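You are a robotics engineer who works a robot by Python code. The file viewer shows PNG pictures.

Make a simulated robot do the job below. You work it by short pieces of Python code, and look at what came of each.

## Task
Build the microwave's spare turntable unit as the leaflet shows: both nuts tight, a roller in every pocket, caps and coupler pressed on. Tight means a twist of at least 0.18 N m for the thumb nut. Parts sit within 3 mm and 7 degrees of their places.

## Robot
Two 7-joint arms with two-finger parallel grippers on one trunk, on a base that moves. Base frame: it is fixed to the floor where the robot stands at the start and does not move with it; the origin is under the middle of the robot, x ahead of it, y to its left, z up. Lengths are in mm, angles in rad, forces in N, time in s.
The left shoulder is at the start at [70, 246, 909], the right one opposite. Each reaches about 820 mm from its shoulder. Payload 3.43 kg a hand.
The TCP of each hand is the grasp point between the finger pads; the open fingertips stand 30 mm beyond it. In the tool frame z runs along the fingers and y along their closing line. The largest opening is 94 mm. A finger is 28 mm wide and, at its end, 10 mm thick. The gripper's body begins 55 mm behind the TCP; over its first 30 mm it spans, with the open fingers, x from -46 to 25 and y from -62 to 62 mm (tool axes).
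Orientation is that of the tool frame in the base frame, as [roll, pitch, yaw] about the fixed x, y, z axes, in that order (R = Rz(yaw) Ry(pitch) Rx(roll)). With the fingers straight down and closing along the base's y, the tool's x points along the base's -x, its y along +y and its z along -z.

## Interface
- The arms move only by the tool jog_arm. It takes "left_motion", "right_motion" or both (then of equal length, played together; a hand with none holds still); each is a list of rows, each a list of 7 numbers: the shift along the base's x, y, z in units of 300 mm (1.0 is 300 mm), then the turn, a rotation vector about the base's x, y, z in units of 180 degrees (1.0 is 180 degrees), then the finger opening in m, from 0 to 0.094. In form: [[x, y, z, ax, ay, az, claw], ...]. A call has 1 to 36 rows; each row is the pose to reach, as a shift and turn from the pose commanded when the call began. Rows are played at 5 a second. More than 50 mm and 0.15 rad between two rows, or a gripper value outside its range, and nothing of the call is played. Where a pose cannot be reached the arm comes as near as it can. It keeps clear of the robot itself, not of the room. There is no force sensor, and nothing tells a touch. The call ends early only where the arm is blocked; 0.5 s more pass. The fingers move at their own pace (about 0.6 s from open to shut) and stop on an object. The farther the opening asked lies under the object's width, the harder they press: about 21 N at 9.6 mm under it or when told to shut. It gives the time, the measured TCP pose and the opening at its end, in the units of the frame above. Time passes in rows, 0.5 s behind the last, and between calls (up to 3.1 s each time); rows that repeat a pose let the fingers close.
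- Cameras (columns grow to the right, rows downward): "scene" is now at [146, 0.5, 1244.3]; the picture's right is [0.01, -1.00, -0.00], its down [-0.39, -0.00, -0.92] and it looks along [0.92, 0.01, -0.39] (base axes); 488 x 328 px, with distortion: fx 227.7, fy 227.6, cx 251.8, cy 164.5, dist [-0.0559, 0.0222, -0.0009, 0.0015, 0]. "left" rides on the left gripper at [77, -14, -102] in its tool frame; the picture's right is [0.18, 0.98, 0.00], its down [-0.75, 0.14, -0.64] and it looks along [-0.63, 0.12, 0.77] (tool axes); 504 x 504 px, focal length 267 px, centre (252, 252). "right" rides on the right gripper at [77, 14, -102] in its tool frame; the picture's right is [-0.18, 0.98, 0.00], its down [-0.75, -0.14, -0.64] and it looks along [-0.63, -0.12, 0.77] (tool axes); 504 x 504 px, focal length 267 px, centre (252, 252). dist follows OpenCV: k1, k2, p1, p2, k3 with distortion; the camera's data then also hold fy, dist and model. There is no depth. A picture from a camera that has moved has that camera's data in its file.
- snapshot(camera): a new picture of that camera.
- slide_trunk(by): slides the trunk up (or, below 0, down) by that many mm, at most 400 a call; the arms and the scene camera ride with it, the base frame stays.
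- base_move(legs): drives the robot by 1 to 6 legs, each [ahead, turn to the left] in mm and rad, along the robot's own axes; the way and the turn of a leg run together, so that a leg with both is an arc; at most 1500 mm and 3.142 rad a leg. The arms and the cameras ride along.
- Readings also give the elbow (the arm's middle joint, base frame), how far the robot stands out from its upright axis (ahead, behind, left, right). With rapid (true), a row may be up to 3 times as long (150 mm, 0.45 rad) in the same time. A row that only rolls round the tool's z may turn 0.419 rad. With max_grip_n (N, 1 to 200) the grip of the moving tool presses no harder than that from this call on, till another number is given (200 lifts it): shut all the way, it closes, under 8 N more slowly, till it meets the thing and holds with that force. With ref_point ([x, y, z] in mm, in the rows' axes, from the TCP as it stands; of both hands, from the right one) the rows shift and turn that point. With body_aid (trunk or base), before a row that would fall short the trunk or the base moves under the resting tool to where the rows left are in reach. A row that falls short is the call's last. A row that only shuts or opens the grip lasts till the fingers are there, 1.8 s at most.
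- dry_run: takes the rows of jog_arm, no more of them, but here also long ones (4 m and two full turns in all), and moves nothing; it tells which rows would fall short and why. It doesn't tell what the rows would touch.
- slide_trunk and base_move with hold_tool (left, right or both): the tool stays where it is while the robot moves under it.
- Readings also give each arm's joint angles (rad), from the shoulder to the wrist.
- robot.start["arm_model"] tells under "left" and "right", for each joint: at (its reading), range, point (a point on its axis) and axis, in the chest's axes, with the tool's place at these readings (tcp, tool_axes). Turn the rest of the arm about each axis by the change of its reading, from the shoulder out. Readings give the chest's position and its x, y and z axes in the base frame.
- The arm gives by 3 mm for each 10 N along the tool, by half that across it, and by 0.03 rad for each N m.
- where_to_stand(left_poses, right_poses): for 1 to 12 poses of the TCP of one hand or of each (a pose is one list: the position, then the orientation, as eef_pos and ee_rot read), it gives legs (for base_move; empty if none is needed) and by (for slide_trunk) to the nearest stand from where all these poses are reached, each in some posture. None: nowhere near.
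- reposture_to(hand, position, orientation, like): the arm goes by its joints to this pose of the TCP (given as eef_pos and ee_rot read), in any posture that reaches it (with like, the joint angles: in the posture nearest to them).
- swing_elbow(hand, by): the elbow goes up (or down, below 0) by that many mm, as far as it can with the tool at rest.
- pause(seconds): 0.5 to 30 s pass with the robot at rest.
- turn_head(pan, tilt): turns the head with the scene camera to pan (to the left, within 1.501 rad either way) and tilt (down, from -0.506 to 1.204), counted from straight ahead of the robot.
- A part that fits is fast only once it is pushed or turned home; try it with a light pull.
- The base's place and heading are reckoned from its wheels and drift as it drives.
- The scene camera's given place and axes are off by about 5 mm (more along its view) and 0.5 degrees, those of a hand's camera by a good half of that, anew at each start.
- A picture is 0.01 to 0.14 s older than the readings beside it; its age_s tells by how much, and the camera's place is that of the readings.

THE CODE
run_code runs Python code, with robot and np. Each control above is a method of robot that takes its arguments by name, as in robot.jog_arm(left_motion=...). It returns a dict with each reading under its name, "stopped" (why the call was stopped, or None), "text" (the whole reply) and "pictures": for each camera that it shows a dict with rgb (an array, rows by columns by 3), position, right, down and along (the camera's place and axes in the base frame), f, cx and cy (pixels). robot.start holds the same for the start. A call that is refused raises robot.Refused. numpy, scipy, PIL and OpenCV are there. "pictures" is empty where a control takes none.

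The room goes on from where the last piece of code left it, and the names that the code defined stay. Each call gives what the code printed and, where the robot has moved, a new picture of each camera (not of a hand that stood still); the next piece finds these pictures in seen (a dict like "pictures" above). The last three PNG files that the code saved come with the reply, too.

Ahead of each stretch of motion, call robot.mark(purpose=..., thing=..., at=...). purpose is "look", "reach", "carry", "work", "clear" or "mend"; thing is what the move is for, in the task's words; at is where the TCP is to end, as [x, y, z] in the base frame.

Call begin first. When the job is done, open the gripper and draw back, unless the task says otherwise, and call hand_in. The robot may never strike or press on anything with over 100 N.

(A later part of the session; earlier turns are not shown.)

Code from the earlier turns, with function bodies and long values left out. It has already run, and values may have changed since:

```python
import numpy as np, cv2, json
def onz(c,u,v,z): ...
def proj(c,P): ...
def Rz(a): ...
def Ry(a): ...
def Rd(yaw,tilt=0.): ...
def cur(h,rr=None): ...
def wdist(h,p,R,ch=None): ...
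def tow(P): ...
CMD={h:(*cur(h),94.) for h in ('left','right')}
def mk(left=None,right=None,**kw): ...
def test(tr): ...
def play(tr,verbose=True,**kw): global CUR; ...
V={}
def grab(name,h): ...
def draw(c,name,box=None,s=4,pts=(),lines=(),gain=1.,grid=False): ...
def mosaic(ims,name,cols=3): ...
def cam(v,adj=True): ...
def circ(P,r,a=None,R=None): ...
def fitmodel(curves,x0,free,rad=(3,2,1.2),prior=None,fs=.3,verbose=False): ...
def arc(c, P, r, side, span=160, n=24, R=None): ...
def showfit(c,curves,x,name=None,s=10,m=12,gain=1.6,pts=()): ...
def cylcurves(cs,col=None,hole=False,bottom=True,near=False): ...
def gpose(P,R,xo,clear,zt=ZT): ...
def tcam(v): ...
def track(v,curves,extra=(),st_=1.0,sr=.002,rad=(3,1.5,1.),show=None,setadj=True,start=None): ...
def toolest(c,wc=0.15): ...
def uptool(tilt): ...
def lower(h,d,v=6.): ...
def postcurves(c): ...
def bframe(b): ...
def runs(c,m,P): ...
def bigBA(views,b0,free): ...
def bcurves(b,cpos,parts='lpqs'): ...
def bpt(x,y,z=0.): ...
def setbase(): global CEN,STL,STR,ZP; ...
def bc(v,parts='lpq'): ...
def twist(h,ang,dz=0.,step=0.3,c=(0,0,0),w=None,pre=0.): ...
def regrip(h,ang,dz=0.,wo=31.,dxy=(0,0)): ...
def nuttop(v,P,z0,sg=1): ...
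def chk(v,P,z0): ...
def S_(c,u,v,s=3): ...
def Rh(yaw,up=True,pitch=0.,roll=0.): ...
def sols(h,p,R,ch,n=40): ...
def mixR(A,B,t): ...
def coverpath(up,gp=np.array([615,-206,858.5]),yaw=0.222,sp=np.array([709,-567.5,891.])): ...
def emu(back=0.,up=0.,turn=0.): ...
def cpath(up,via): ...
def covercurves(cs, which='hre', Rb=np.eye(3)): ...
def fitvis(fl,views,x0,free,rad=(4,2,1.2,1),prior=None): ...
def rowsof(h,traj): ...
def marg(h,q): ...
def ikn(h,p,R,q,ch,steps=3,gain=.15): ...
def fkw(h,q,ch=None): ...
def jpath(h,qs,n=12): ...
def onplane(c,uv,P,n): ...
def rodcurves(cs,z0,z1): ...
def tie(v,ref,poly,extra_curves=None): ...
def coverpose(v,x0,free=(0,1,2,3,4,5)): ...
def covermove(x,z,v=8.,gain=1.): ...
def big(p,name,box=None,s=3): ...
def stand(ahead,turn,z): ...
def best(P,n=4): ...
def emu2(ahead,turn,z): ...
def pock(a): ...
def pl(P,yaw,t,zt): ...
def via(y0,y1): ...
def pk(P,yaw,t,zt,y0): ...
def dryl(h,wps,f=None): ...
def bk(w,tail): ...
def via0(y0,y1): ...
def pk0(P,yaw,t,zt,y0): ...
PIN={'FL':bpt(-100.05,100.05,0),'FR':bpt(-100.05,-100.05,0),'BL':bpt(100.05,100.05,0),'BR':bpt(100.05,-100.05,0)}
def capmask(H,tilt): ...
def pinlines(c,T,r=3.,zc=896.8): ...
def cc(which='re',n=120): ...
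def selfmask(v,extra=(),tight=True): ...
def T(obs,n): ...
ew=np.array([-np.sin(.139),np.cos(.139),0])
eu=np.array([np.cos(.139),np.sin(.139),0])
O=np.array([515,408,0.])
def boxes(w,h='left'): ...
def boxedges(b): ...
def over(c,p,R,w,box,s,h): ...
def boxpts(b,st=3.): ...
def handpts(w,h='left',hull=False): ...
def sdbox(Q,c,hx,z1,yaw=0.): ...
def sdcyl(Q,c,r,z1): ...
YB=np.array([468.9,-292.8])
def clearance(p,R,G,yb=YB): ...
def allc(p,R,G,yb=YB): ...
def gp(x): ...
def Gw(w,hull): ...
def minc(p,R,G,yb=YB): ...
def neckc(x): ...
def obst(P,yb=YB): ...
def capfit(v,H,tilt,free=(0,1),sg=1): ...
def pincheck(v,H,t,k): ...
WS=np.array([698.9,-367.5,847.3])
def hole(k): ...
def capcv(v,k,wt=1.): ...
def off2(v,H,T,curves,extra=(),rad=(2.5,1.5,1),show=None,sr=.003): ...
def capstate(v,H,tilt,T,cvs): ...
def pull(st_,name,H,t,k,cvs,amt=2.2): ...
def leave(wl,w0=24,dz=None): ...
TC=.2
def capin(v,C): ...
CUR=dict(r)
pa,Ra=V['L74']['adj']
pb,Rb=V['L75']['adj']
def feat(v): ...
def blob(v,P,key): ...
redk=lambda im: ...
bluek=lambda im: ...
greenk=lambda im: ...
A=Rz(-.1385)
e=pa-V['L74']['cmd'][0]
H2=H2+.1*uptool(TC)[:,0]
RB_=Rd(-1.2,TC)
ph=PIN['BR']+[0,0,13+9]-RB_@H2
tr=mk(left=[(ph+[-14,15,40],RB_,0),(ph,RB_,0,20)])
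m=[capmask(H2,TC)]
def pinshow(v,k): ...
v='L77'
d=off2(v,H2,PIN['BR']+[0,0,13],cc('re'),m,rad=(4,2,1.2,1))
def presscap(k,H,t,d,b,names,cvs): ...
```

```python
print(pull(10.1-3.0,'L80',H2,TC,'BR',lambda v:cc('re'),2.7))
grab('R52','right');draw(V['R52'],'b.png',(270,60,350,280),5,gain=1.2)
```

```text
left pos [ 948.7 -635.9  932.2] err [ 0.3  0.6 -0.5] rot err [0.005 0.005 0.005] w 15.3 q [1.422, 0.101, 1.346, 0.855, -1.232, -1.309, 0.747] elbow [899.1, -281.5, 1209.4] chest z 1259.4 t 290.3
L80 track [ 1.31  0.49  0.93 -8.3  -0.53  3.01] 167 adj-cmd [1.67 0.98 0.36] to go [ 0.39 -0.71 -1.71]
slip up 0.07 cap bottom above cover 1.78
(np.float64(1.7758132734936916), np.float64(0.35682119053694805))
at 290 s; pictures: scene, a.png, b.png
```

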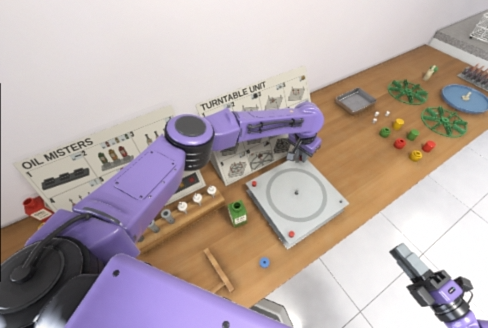

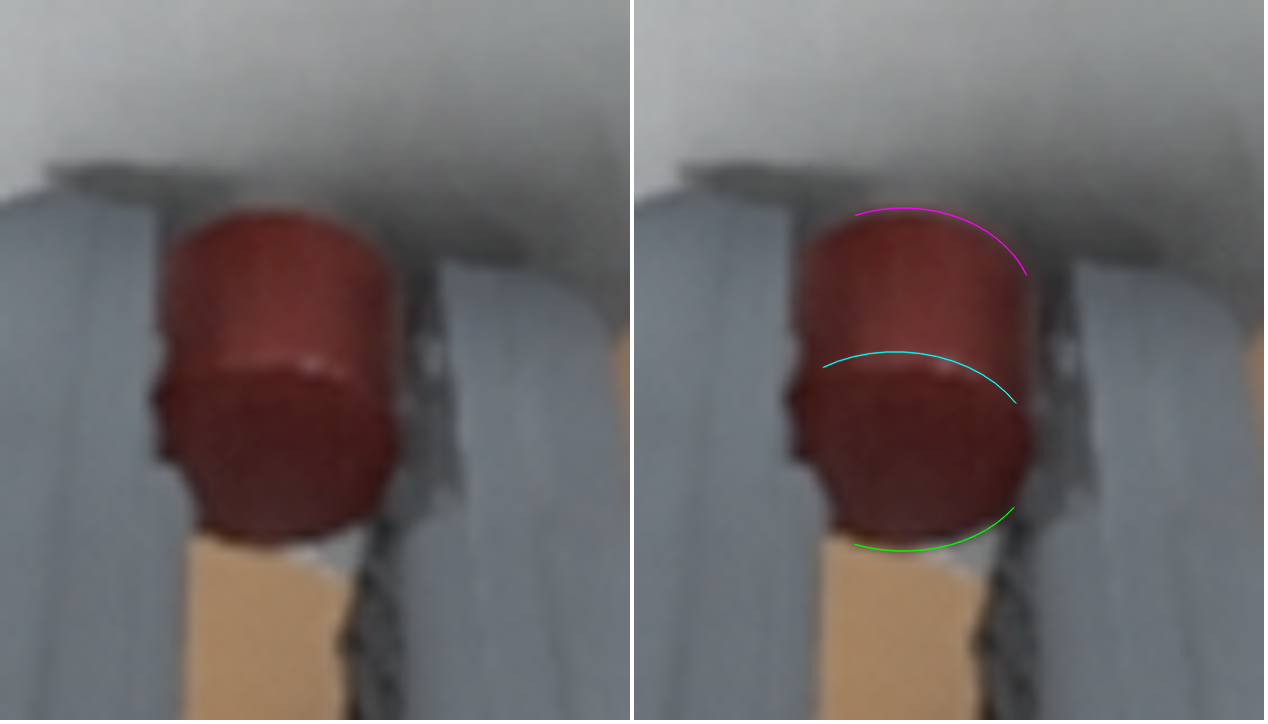

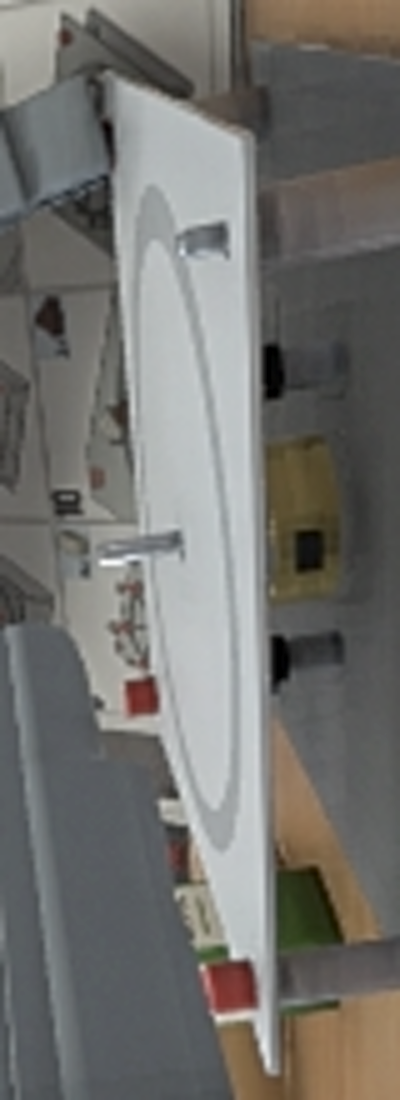

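```python
obst0=obst
def slab(Q,u0,w0,w1):
    t=np.array([.5,.866]);n=np.array([.866,-.5]);r=Q[:,[0,2]]-[u0,843.8];d=np.c_[np.abs(r@n-2)-3,np.abs(r@t-152)-155,np.abs(Q[:,1]-(w0+w1)/2)-abs(w1-w0)/2];return np.linalg.norm(np.maximum(d,0),axis=1)+np.minimum(d.max(1),0)
print(tow(np.array([997,-358,0.])),tow(np.array([1038,-772,0.])),tow(np.array([853,-350,0.])))
def obst(P,yb=YB):
    o=obst0(P);Q=np.c_[(P-O)@eu,(P-O)@ew,P[:,2]]
    o['leaf']=slab(Q,409.8,-345.5,-772);o['leaf2']=np.minimum(slab(Q,368,-822,-1245),slab(Q,353,-1000,-1245))
    o['green']=np.minimum(sdbox(Q,np.array([229.7,-797.5]),25,929),sdcyl(Q,np.array([229.7,-797.5]),15,948))
    o['pumps']=sdbox(Q,np.array([338,-620]),np.array([32,165]),952);o['carrier']=sdbox(Q,np.array([190,-380]),np.array([150,58]),890)
    o['lwall']=60-Q[:,1];o['sill']=sdbox(Q,np.array([-100,112]),np.array([378,100]),948)
    return o
def chk(tr,h='left',n=3):
    L=sorted([(allc(p_,R_,Gw(w_,True))[0],i) for i,(p_,R_,w_) in enumerate(tr[h])]);return L[:n]
C1=np.array([901.3,194.3]);Rc=Rd(.6,TC);bias=np.array([1.2,.6,1.6]);pg=gpose(C1,Rc,5,2.,840.3)+[0,0,-.5]
pre,tr=leave(lambda ps,R:[(ps+[-6,10,40],R,28,28),((935,-330,1045),Rd(-.8,.05),30),((990,-130,1055),Rd(-.3,0),30),((975,50,1050),Rd(.2,.05),30),(pg+[15,-15,75],Rc,32),(pg+[0,0,15]-bias,Rc,32,28),(pg-bias,Rc,30,10)],dz=-2.7)
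print(test({'left':pre['left']+tr['left']}),chk(tr))
```

```text
[ 371.22  -825.394    0.   ] [  354.463 -1241.082     0.   ] [ 229.717 -797.52     0.   ]
(28, 'left hand would fall short: row 20, 21, 22, 23, 24, 25, 26, 27 (row 20: joint 2 at its end (1 is at the shoulder); short by 20.0 mm and 0.052 rad; another posture of the arm reaches the last pose; with body_aid the robot looks for a place from which the rows are in reach)') [((22.0, 'finger', 'carrier'), 26), ((22.5, 'finger', 'carrier'), 25), ((22.7, 'finger', 'carrier'), 24)]
at 290 s; pictures: scene
```

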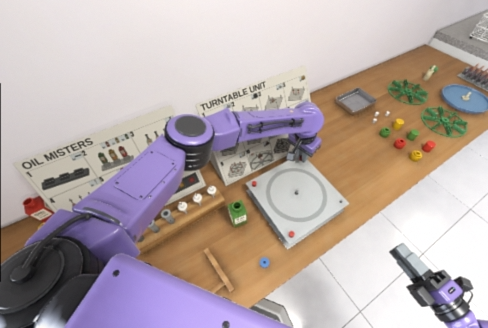

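```python
for t,yaw,v3,v4 in ((.2,.6,(985,50,1055),(935,195,1020)),(.1,.6,(985,50,1055),(935,195,1020)),(.1,.3,(990,60,1050),(950,190,1000)),(.1,.6,(990,60,1040),(945,185,990)),(.1,1.0,(990,60,1040),(945,185,990)),(.1,.3,(990,60,1030),(940,170,980))):
    Rc=Rd(yaw,t);pg=gpose(C1,Rc,4,2.,840.3)+[0,0,-.5]
    pre,tr=leave(lambda ps,R:[(ps+[-6,10,40],R,28,28),((940,-330,1045),Rd(-.8,.05),30),((1000,-130,1050),Rd(-.3,0),30),(v3,Rd(yaw*.4,0),30),(v4,Rd(yaw,t*.5),32),(pg+[0,0,20]-bias,Rc,32,35),(pg-bias,Rc,30,10)],dz=-2.7)
    print(t,yaw,v3,v4,test({'left':pre['left']+tr['left']})[1][:150],chk(tr,n=2))
```

```text
0.2 0.6 (985, 50, 1055) (935, 195, 1020) left hand would fall short: row 21, 22, 23, 24, 25, 26, 27, 28, 29, 30 (row 21: joint 2 at its end (1 is at the shoulder); short by 38.0 mm and 0.087  [((21.4, 'finger', 'carrier'), 28), ((21.8, 'finger', 'carrier'), 27)]
0.1 0.6 (985, 50, 1055) (935, 195, 1020) left hand would fall short: row 21, 22, 23, 24, 25, 26, 27, 28, 29 (row 21: joint 2 at its end (1 is at the shoulder); short by 33.0 mm and 0.07 rad;  [((25.2, 'finger', 'carrier'), 28), ((25.5, 'finger', 'carrier'), 27)]
0.1 0.3 (990, 60, 1050) (950, 190, 1000) left hand would fall short: row 21, 22, 23, 24, 25 (row 21: joint 2 at its end (1 is at the shoulder); short by 29.0 mm and 0.035 rad; another posture [((24.2, 'finger', 'carrier'), 24), ((24.4, 'finger', 'carrier'), 26)]
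0.1 0.6 (990, 60, 1040) (945, 185, 990) left hand would fall short: row 21, 22, 23 (row 21: joint 2 at its end (1 is at the shoulder); short by 7.0 mm and 0.017 rad; another posture of the a [((25.2, 'finger', 'carrier'), 27), ((25.5, 'finger', 'carrier'), 26)]
0.1 1.0 (990, 60, 1040) (945, 185, 990) left hand would fall short: row 23, 24, 25 (row 23: joint 2 at its end (1 is at the shoulder); short by 25.0 mm and 0.105 rad; another posture of the  [((30.6, 'finger', 'yel'), 23), ((32.1, 'finger', 'yel'), 22)]
0.1 0.3 (990, 60, 1030) (940, 170, 980) every row is in reach [((22.2, 'finger', 'carrier'), 23), ((24.4, 'finger', 'carrier'), 25)]
at 290 s; pictures: scene
```

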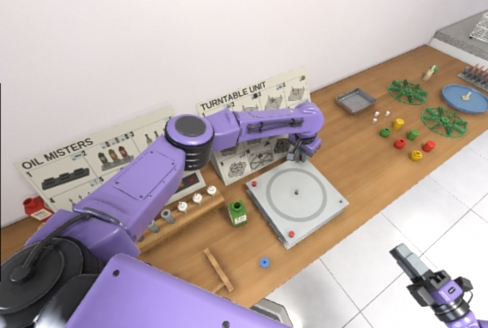

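```python
T1=.12;Rc=Rd(.35,T1);pg=gpose(C1,Rc,4,2.,840.3)+[0,0,-.5];RFR=Rd(-1.45,T1)
for ex in (0,-12):
    E=np.array([ex,0,-ex])
    pre,tr=leave(lambda ps,R:[(ps+[-6,10,40],R,28,28),((940,-330,1040),Rd(-.8,.05),30),((995,-130,1040),Rd(-.3,0),30),(np.array((985,40,1010))+E,Rd(.1,0),30),(np.array((940,160,960))+E,Rd(.35,T1*.6),32),(pg+[0,0,20]-bias,Rc,32,35),(pg-bias,Rc,30,10)],dz=-2.7)
    print(test({'left':pre['left']+tr['left']})[1][:150],chk(tr,n=4))
    if ex==0: keep=(pre,tr)
pre,tr=keep
fw=[(a_[0],a_[1]) for a_ in tr['left'][::2]]
print(dryl('left',fw+[(pg,Rc),((940,160,960),Rd(.35,.07)),((985,40,1010),Rd(.1,0)),((995,-130,1040),Rd(-.3,0)),((900,-340,1035),Rd(-.9,.06)),(PIN['FR']+[20,40,90],RFR),(PIN['FR']+[0,0,20],RFR)]),wdist('left',PIN['FR']+[0,0,20],RFR))
```

```text
every row is in reach [((20.9, 'finger', 'carrier'), 23), ((23.7, 'finger', 'carrier'), 22), ((23.7, 'finger', 'carrier'), 26), ((23.8, 'finger', 'carrier'), 25)]
left hand would fall short: row 21 (row 21: joint 2 at its end (1 is at the shoulder); short by 18.0 mm and 0.035 rad; another posture of the arm reac [((20.8, 'finger', 'carrier'), 23), ((21.1, 'finger', 'carrier'), 22), ((23.7, 'finger', 'carrier'), 26), ((23.8, 'finger', 'carrier'), 25)]
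every row is in reach 582.2343597141586
at 290 s; pictures: scene
```

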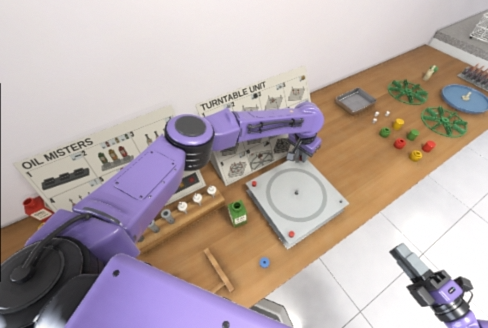

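```python
E=np.array([6,0,-6])
pre,tr=leave(lambda ps,R:[(ps+[-6,10,40],R,28,28),((940,-330,1040),Rd(-.8,.05),30),((995,-130,1040),Rd(-.3,0),30),(np.array((985,40,1010))+E,Rd(.1,0),30),(np.array((940,160,960))+E,Rd(.35,T1*.6),32),(pg+[0,0,20]-bias,Rc,32,35),(pg-bias,Rc,30,10)],dz=-2.7)
t_=test({'left':pre['left']+tr['left']});print(t_,chk(tr,n=8));assert 'every' in t_[1]
robot.mark(purpose='clear',thing='red cap',at=[float(x) for x in tr['left'][2][0]]);play(pre,verbose=False)
robot.mark(purpose='reach',thing='red cap',at=[float(x) for x in pg]);play(tr);grab('L81','left');grab('R53','right')
H1=capin('L81',C1)
c=cam('R53');track('R53',cc('re')+capcv('R53','BL')+capcv('R53','FL'),[],st_=4,sr=.006,rad=(4,2,1.2,1));c=cam('R53')
draw(c,'b.png',(275,60,335,130),12,gain=1.3,lines=[proj(c,circ(PIN['BR']+[0,0,4.6],8)),proj(c,circ(PIN['BR']+[0,0,-8.4],8))])
```

```text
(28, 'every row is in reach') [((21.1, 'finger', 'carrier'), 23), ((23.7, 'finger', 'carrier'), 26), ((23.8, 'finger', 'carrier'), 25), ((24.1, 'finger', 'carrier'), 24), ((25.2, 'finger', 'carrier'), 22), ((30.7, 'finger', 'yel'), 20), ((31.3, 'finger', 'yel'), 19), ((33.6, 'finger', 'yel'), 21)]
left pos [902.4 194.2 873.7] err [1.9 0.4 2. ] rot err [-0.003  0.002  0.   ] w 30.7 q [0.859, 2.356, 0.993, 2.044, -1.573, -0.346, 0.86] elbow [746.2, 186.8, 1371.3] chest z 1260.9 t 297.3
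rms 0.328 med 0.144
[901.164 193.937 853.3     7.95   12.8  ] in tool [ 3.475  0.152 20.209] low corner 842.3523836297827
at 297 s; pictures: scene, left, a.png, b.png
```

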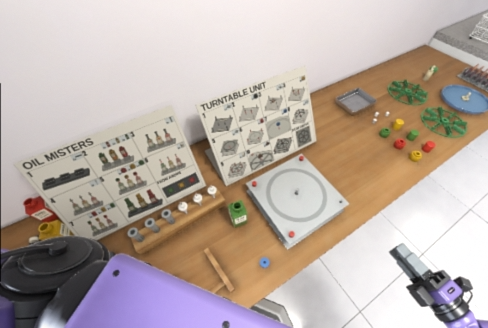

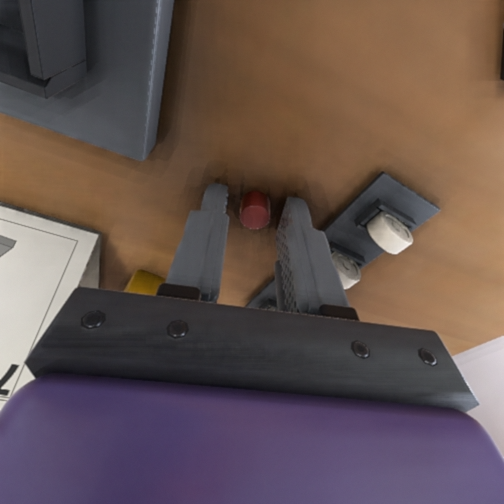

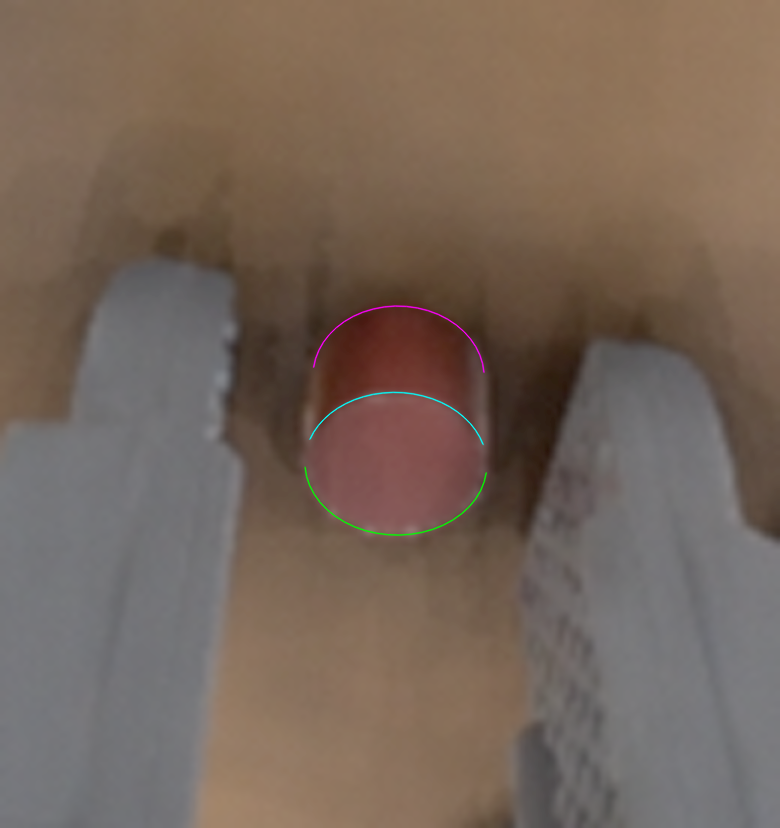

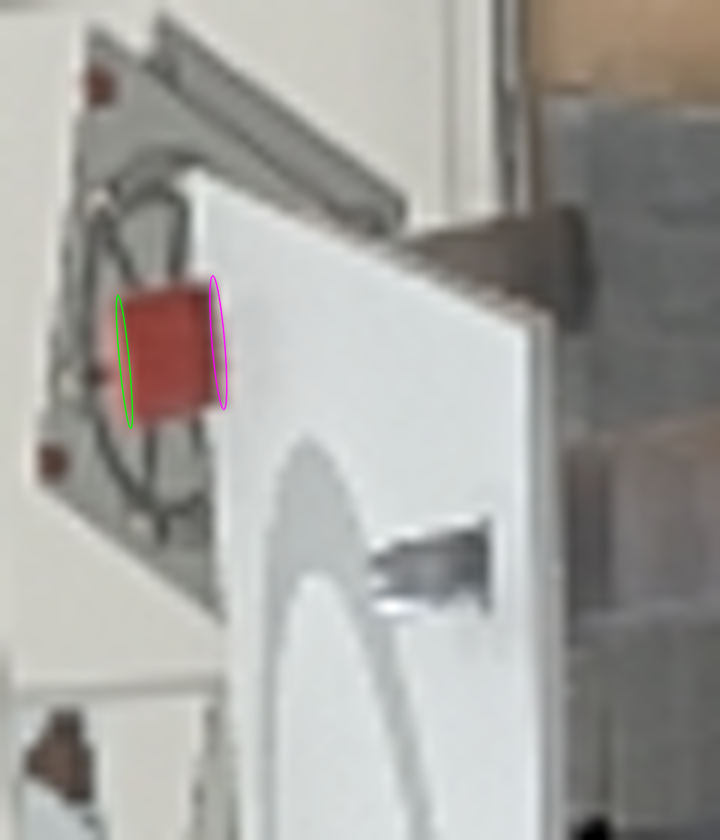

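```python
p,R,w=CMD['left'];play({'left':[(p,R,0)]},verbose=False);grab('L82','left');print(CUR['left_width'])
H1[1]=-.1;x,f=capfit('L82',H1,T1);print(x)
ph=PIN['FR']+[0,0,13+9]-RFR@H1-bias
wl=[(p+[2,-1,25],R,0,25),((946,160,954),Rd(.3,.07),0),((991,40,1004),Rd(.0,0),0),((995,-130,1040),Rd(-.4,0),0),((900,-340,1035),Rd(-.95,.06),0),(ph+[22,45,45],RFR,0),(ph,RFR,0,22)]
tr=mk(left=wl);t_=test(tr);print(t_,chk(tr));assert 'every' in t_[1]
robot.mark(purpose='carry',thing='red cap',at=[float(x) for x in ph-[0,0,17]])
play(tr);grab('L83','left');v='L83';m=[capmask(H1,T1)];print(capfit(v,H1,T1)[0])
d=off2(v,H1,PIN['FR']+[0,0,13],cc('re')+capcv(v,'BR'),m,rad=(3,2,1.2,1),show='b.png');pinshow(v,'FR')
```

```text
14.8
[0.708 0.639 0.    0.   ]
(27, 'every row is in reach') [((29.5, 'finger', 'yel'), 3), ((33.4, 'finger', 'carrier'), 1), ((33.9, 'finger', 'carrier'), 2)]
left pos [ 751.4 -664.9  948.2] err [ 0.4 -0.6  1.9] rot err [ 0.005 -0.004  0.003] w 14.8 q [1.105, -0.183, 1.876, 0.969, -1.649, -1.812, 0.977] elbow [817.8, -313.9, 1140.3] chest z 1258.0 t 303.9
[-0.107 -0.173  0.     0.   ]
rms 0.271 med 0.085
L83 track [  1.6    1.     0.29 -15.83   2.9    4.94] 200 adj-cmd [2.12 0.26 2.  ] to go [-0.94  0.57 -9.39]
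at 304 s; pictures: scene, left, b.png, a.png
```

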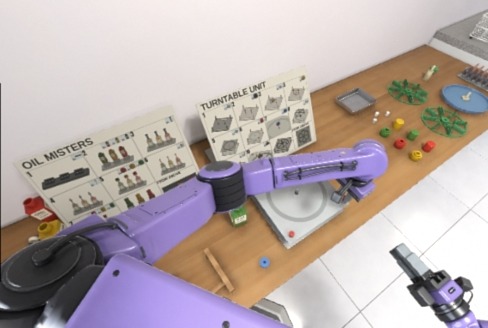

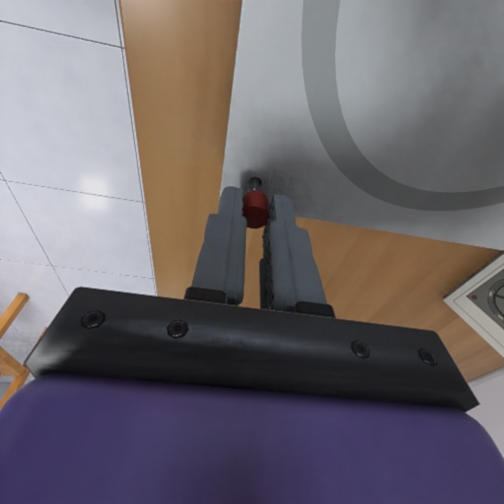

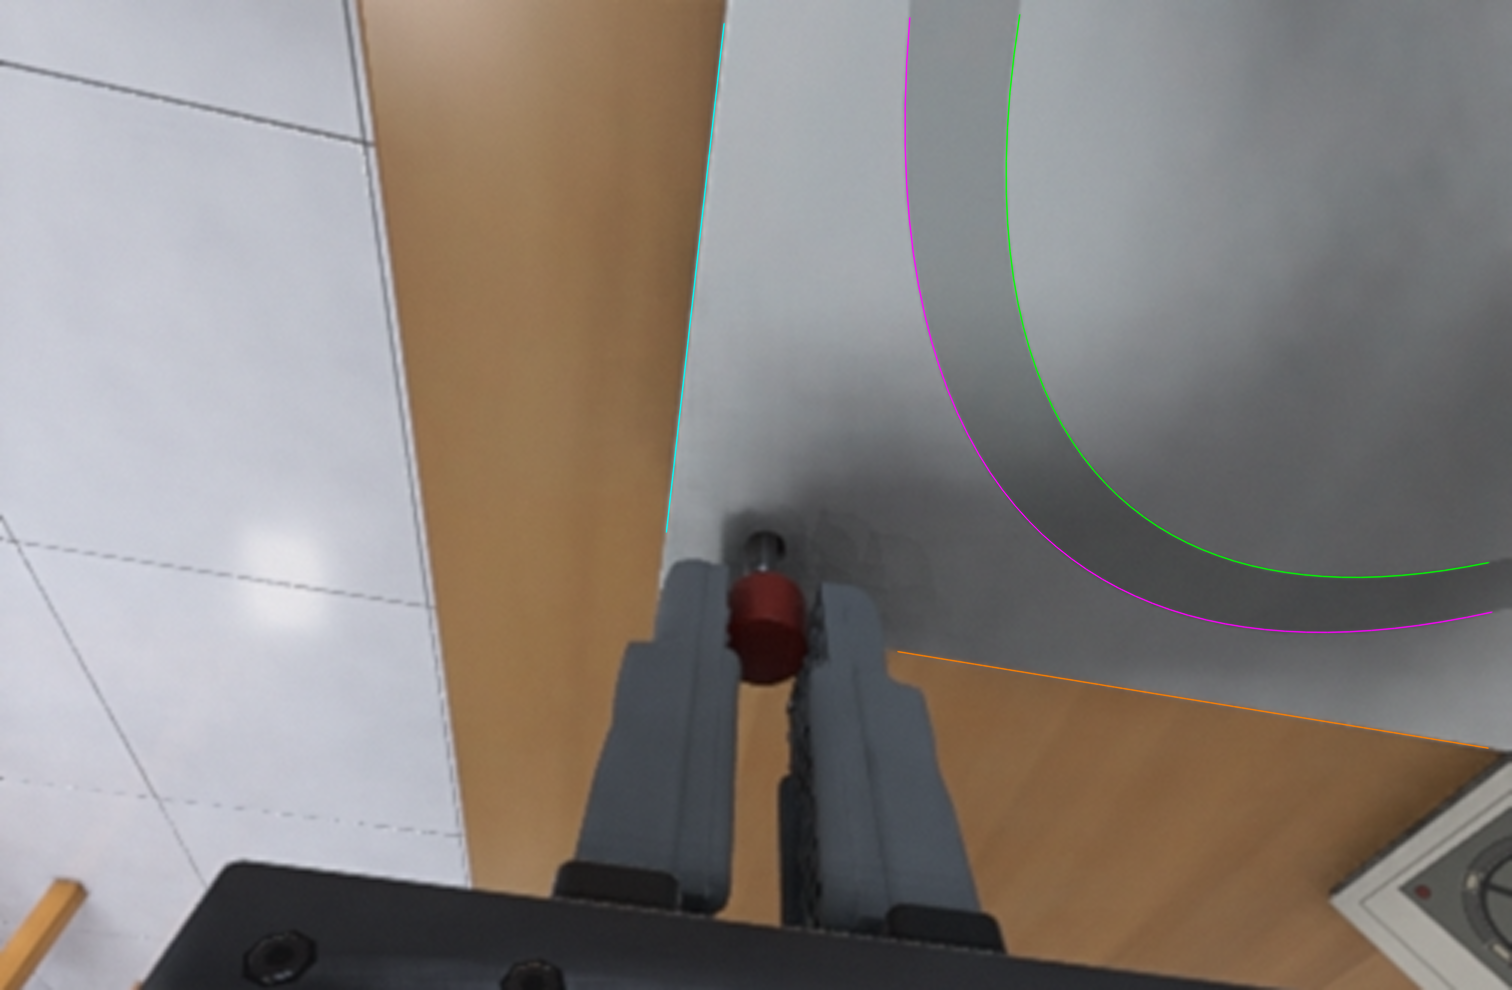

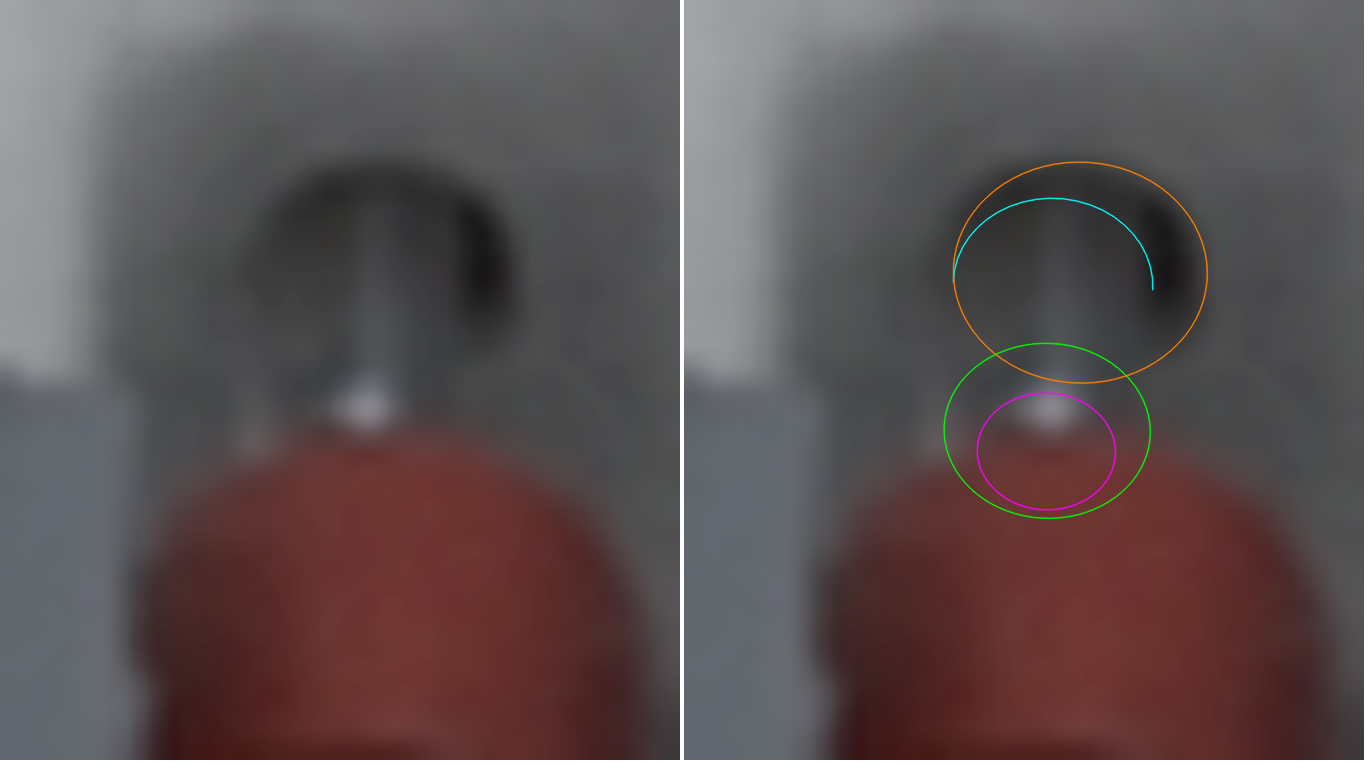

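```python
play(lower('left',np.array([d[0]*.6,d[1]*.6,d[2]+4.])));grab('L84','left');grab('R54','right');v='L84'
d=off2(v,H1,PIN['FR']+[0,0,13],cc('re'),m,rad=(3,2,1.2,1));print(capfit(v,H1,T1)[0])
V['R54']['adj']=V['R53']['adj'];c=cam('R54');p,R=V[v]['adj'];Pc=p+R@H1
uv=proj(c,np.array([PIN['FR']]*2))[0];b=(uv[0]-25,uv[1]-22,uv[0]+15,uv[1]+22)
mosaic([draw(c,None,b,18,gain=1.4),draw(c,None,b,18,gain=1.4,lines=pinlines(c,PIN['FR'])+[proj(c,circ(Pc-[0,0,13],8))])],'a.png',2)
```

```text
left pos [ 750.2 -663.3  942.5] err [-0.2  0.7  1.6] rot err [ 0.005 -0.004  0.003] w 14.8 q [1.1, -0.183, 1.868, 0.967, -1.655, -1.798, 0.972] elbow [815.1, -312.7, 1139.2] chest z 1258.0 t 304.7
L84 track [  1.91   0.2    0.74 -15.1    3.1    2.95] 190 adj-cmd [1.51 0.69 2.25] to go [ 0.26 -0.21 -4.26]
[-0.13  -0.177  0.     0.   ]
at 305 s; pictures: scene, left, a.png
```

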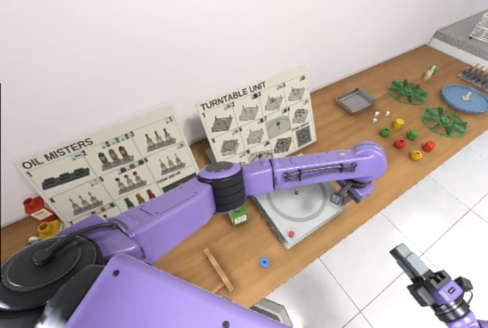

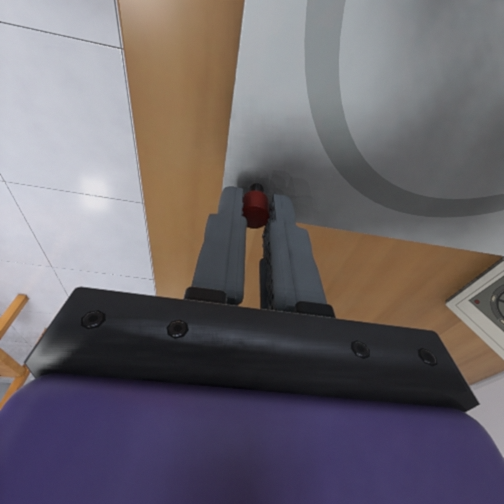

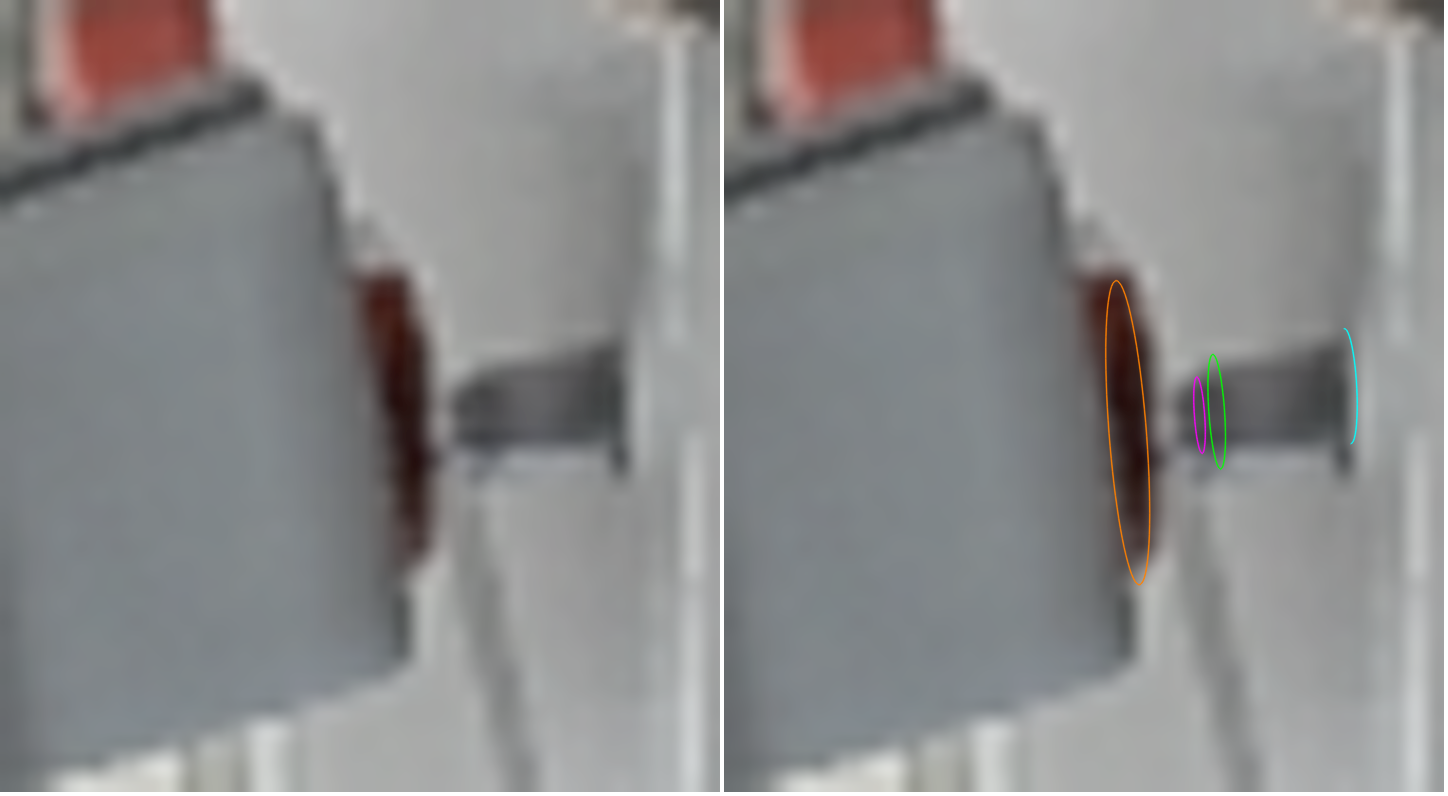

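```python
def presscap(k,H,t,d,b,names,cvs):
    p,R,w=CMD['left'];dd=np.array([d[0],d[1],0])*.9;dz=d[2]-8.6
    robot.mark(purpose='work',thing='red cap',at=[float(x) for x in p+dd+[0,0,dz]])
    play(mk(left=[(p+dd+[0,0,-2.5],R,0,2.5),(p+dd+[0,0,dz-2],R,0,3.4)],blend=0,ease=False));grab(names[0],'left')
    g,s_=capstate(names[0],H,t,PIN[k],cvs(names[0]))
    if g>3: print('NOT ON');return
    p,R,w=CMD['left'];e=6.8-(s_-b);play({'left':[(p+[0,0,-e/2],R,0),(p+[0,0,-e],R,0)]});grab(names[1],'left')
    g2,s_=capstate(names[1],H,t,PIN[k],cvs(names[1]))
    print(pull(s_-b,names[2],H,t,k,cvs,2.5))
presscap('FR',H1,T1,np.array([.2,.4,d[2]]),2.0,('L85','L86','L87'),lambda v:cc('re'))
grab('R55','right');draw(V['R55'],'b.png',b,18,gain=1.4)
```

```text
left pos [ 750.8 -662.5  931.6] err [0.2 1.1 5.6] rot err [-0.001 -0.004  0.006] w 14.8 q [1.089, -0.187, 1.847, 0.942, -1.672, -1.756, 0.949] elbow [815.9, -311.4, 1134.9] chest z 1259.4 t 306.1
L85 track [  0.77   0.32   0.34 -14.53   1.44   2.85] 182 adj-cmd [0.89 1.22 5.82] to go [ 0.67 -1.04 -1.56]
slip up -0.1 cap bottom above cover 1.46
left pos [ 750.8 -662.5  931.5] err [0.2 1.1 8.4] rot err [-0.001 -0.003  0.005] w 14.8 q [1.091, -0.187, 1.847, 0.942, -1.67, -1.754, 0.948] elbow [815.9, -311.4, 1134.9] chest z 1259.4 t 306.8
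L86 track [  0.78   0.34   0.42 -14.04   1.67   2.57] 182 adj-cmd [0.91 1.24 8.79] to go [ 0.67 -1.07 -1.55]
slip up -0.06 cap bottom above cover 1.49
left pos [ 750.9 -662.6  931.5] err [ 0.3  1.  -0.8] rot err [ 0.005 -0.002  0.005] w 14.8 q [1.079, -0.19, 1.869, 0.942, -1.681, -1.777, 0.951] elbow [813.5, -311.0, 1133.9] chest z 1258.2 t 307.5
L87 track [  0.65   0.18   0.66 -13.53   4.12   1.42] 182 adj-cmd [ 1.03  1.06 -0.37] to go [ 0.62 -1.04 -1.68]
slip up 0.01 cap bottom above cover 1.69
(np.float64(1.6866823156670936), np.float64(-0.3745642087333181))
at 307 s; pictures: scene, left, a.png, b.png
```

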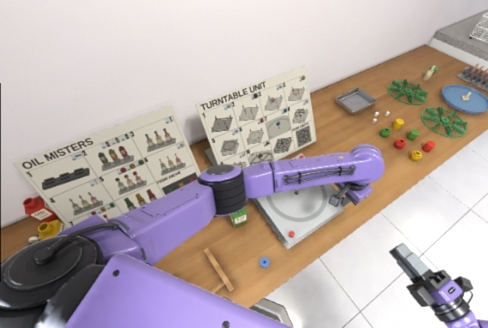

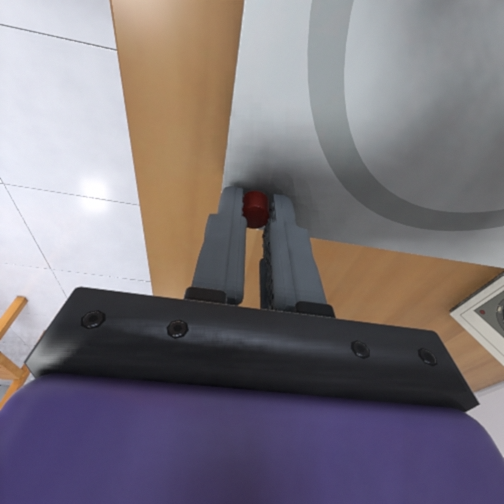

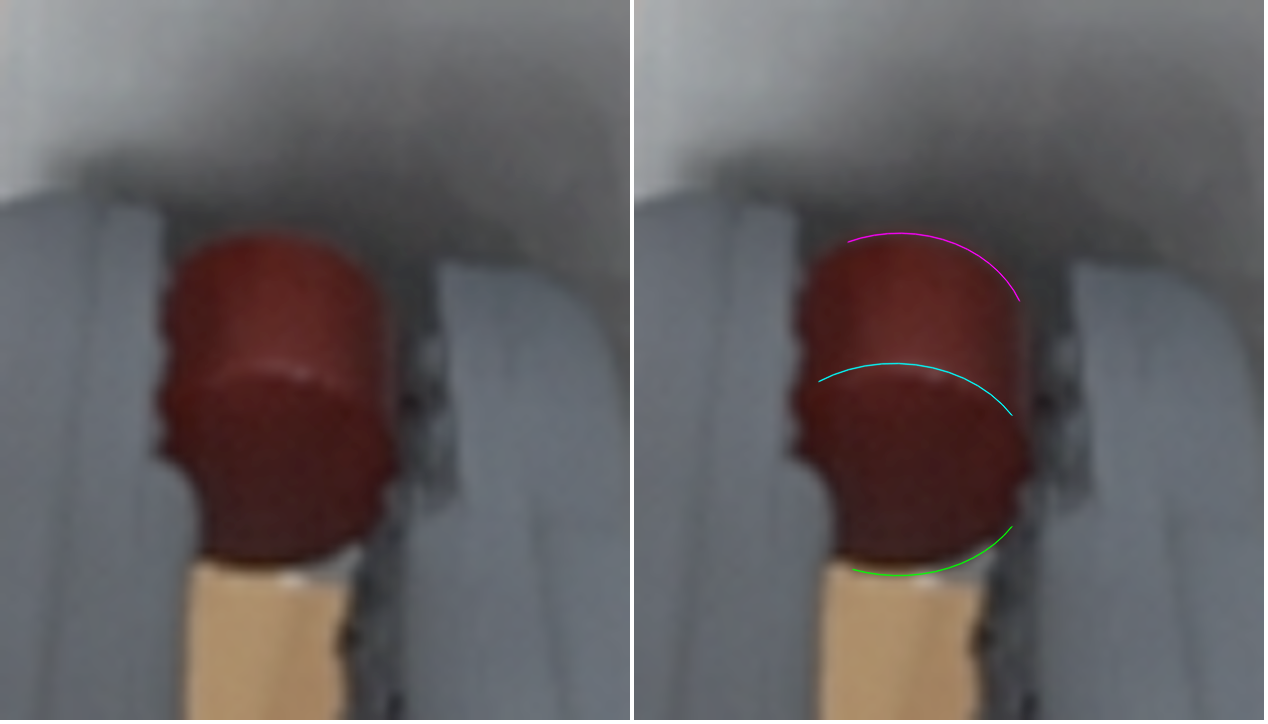

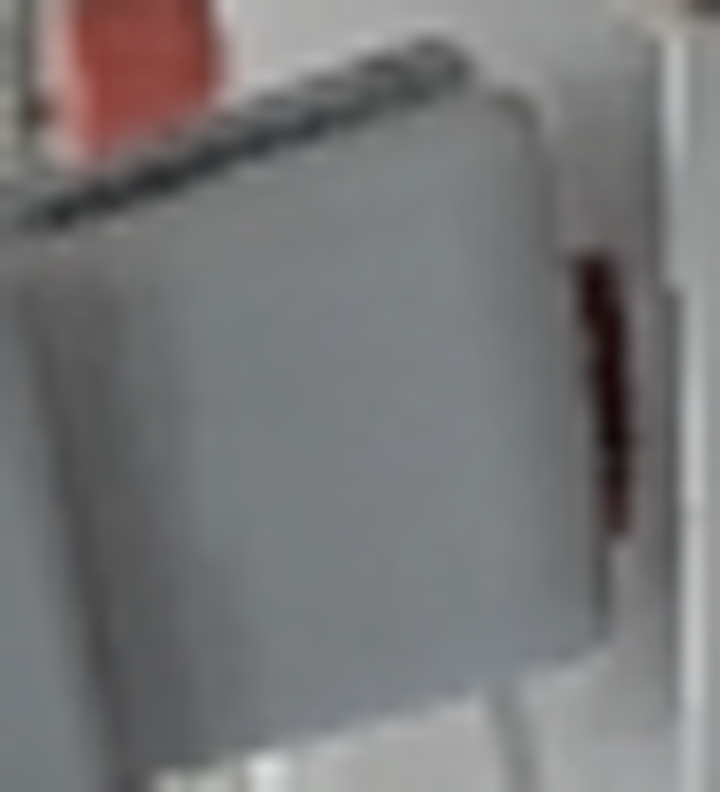

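```python
SHT=np.array([838.9,-549.8,923.2])
for yaw,t in ((-1.3,0),(-1.3,.06),(-1.0,0)):
    Rw=Rd(yaw,t);pg=gpose(WS,Rw,3,1.8,840.3)
    pre,tr=leave(lambda ps,R:[(ps+[-2,10,35],R,30,28),((715,-470,975),Rd(yaw,t),44),(pg+[2,-10,70],Rw,44),(pg+[0,0,15]-bias,Rw,44,28),(pg-bias,Rw,42,10)],dz=-2.5)
    print(test({'left':pre['left']+tr['left']})[1][:200],chk(tr))
    print(dryl('left',[(a_[0],a_[1]) for a_ in tr['left'][::2]]+[(pg,Rw),(pg+[5,-10,90],Rw),(SHT+[0,0,45],Rw),(SHT+[0,0,5],Rw)]))
```

```text
every row is in reach [((81.5, 'body', 'green'), 12), ((81.5, 'body', 'green'), 13), ((81.7, 'body', 'green'), 11)]
every row is in reach
every row is in reach [((82.2, 'body', 'green'), 12), ((82.2, 'body', 'green'), 13), ((82.6, 'body', 'green'), 11)]
every row is in reach
every row is in reach [((77.3, 'body', 'green'), 12), ((77.3, 'body', 'green'), 13), ((77.6, 'body', 'green'), 11)]
every row is in reach
at 307 s; pictures: scene
```

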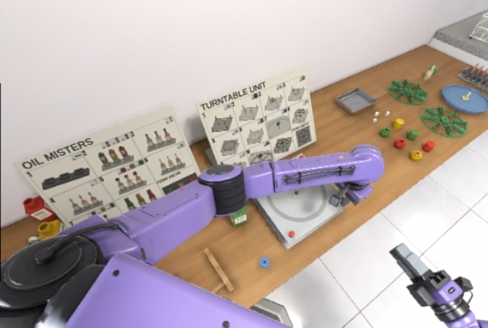

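```python
TW=0.;Rw=Rd(-1.3,TW);pg=gpose(WS,Rw,3,1.8,840.3)
pre,tr=leave(lambda ps,R:[(ps+[-2,10,35],R,30,28),((715,-470,975),Rw,44),(pg+[2,-10,70],Rw,44),(pg+[0,0,15]-bias,Rw,44,28),(pg-bias,Rw,42,10)],dz=-2.5)
robot.mark(purpose='clear',thing='red cap',at=[float(x) for x in tr['left'][2][0]]);play(pre,verbose=False)
robot.mark(purpose='reach',thing='blue washer',at=[float(x) for x in pg]);play(tr);grab('L88','left');grab('R56','right')
c=cam('L88');cv=cylcurves([c],near=True,hole=True);x,_=fitmodel(cv,[*WS,14,7,4.1],[0,1,3,4,5],verbose=True);print(x)
p,R=toolest(V['L88']);HW=R.T@(x[:3]-p);print('in tool',HW,'tip',(p+R@[0,0,30])[2]);showfit(c,cv,x,'a.png',6,40)
V['R56']['adj']=V['R53']['adj'];c=cam('R56');ims=[]
for k in PIN:
    uv=proj(c,np.array([PIN[k]]*2))[0];ims.append(draw(c,None,(uv[0]-16,uv[1]-14,uv[0]+16,uv[1]+14),14,gain=1.3,lines=[proj(c,circ(PIN[k]+[0,0,4.6],8)),proj(c,circ(PIN[k]+[0,0,-8.4],8))]))
mosaic(ims,'b.png',4)
```

```text
left pos [ 700.  -369.8  873.3] err [1.5 1.2 2.8] rot err [0.002 0.002 0.004] w 42.1 q [0.757, 0.565, 1.621, 2.143, -1.714, -1.96, 1.676] elbow [914.5, -113.0, 1073.6] chest z 1258.7 t 311.6
rms 0.145 med 0.053
[ 698.962 -367.325  847.3     14.134    8.166    4.093]
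in tool [ 2.777 -0.197 25.726] tip 843.0168289408579
at 312 s; pictures: scene, left, a.png, b.png
```

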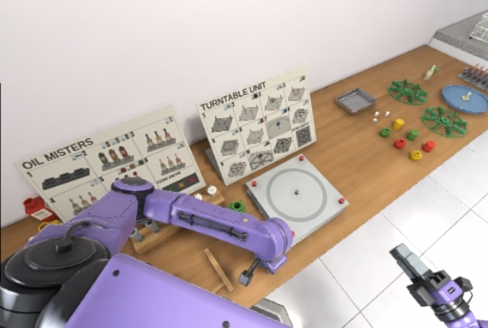

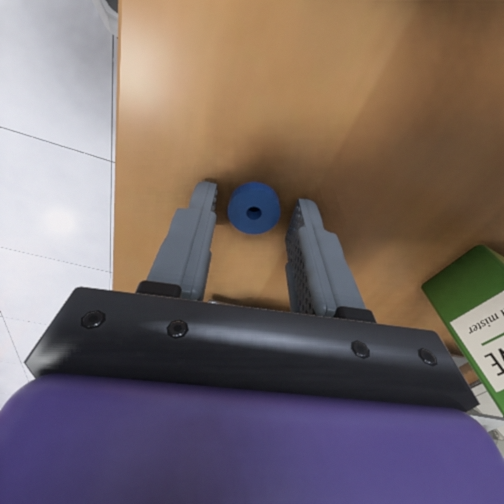

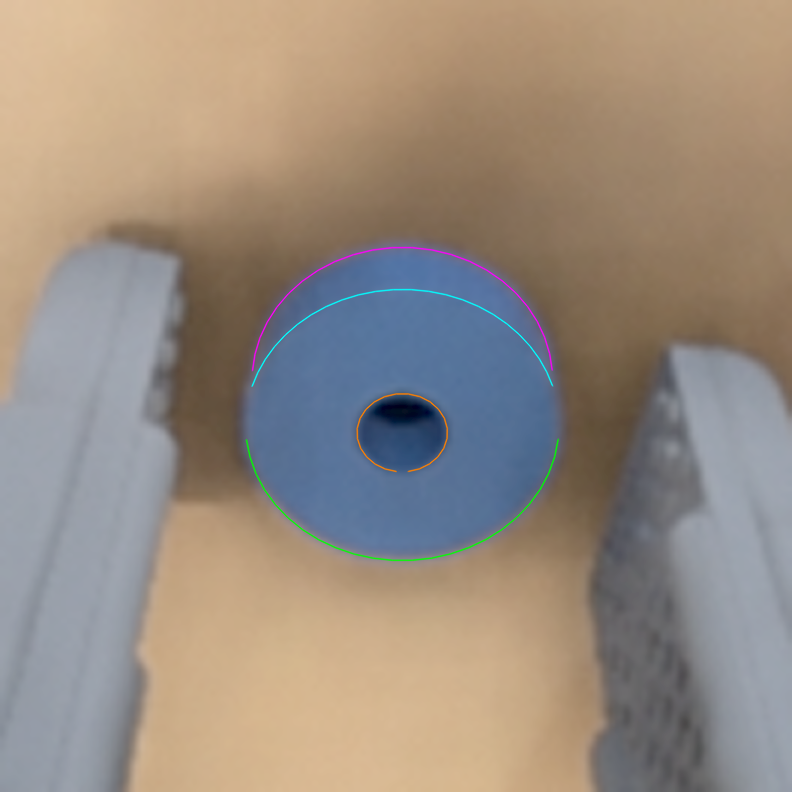

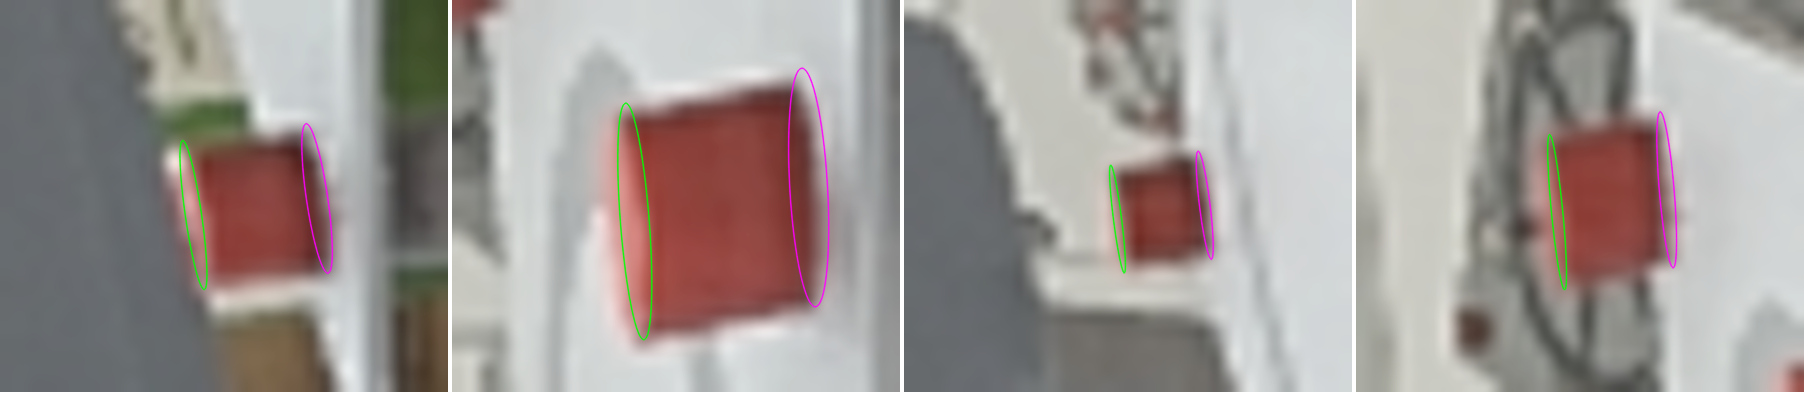

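```python
p,R,w=CMD['left'];play({'left':[(p+[0,0,-1.2],R,36),(p+[0,0,-1.2],R,0)]});grab('L89','left')
def washfit(v,H,free,t=0.,r=14.1,h=8.1,hr=4.1):
    tc=tcam(v);U=uptool(t)
    def f(x):
        P=H+U@x[:3];Um=Ry(x[3])@U
        return [(tc,arc(tc,P,r,188,105,24,Um),None,1),(tc,arc(tc,P-h*Um[:,2],r,0,110,24,Um),None,1),(tc,circ(P,hr,np.linspace(0,2*np.pi,24),Um),None,1.)]
    x,_=fitmodel(f,[0,0,0,0],free,rad=(3,2,1.2,1),verbose=False);return x,f
p,R=toolest(V['L89']);H0=R.T@(np.array([*onz(cam('L89'),253.5,213,848.4)[:2],848.4])-p);print('tip',(p+R@[0,0,30])[2],H0)
for fr in ((0,1),(0,1,2),(0,1,3)): x,f=washfit('L89',H0,fr);print(fr,x.round(3),H0+uptool(0)@x[:3])
x,f=washfit('L89',H0,(0,1));HW=H0+uptool(0)@x[:3];showfit(f(x)[0][0],f,x,'a.png',10,20)
```

```text
left pos [ 700.2 -372.   872.1] err [ 1.7 -1.   2.8] rot err [0.002 0.002 0.004] w 26.9 q [0.759, 0.562, 1.621, 2.138, -1.714, -1.96, 1.677] elbow [914.1, -115.9, 1069.7] chest z 1259.3 t 312.3
tip 841.9709160365884 [ 3.902 -0.437 23.586]
(0, 1) [-0.042  0.233  0.     0.   ] [ 3.944 -0.204 23.586]
(0, 1, 2) [ 0.908  0.472 -1.793  0.   ] [ 2.994  0.035 25.379]
(0, 1, 3) [0.048 0.25  0.    0.044] [ 3.854 -0.187 23.586]
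at 312 s; pictures: scene, left, a.png
```

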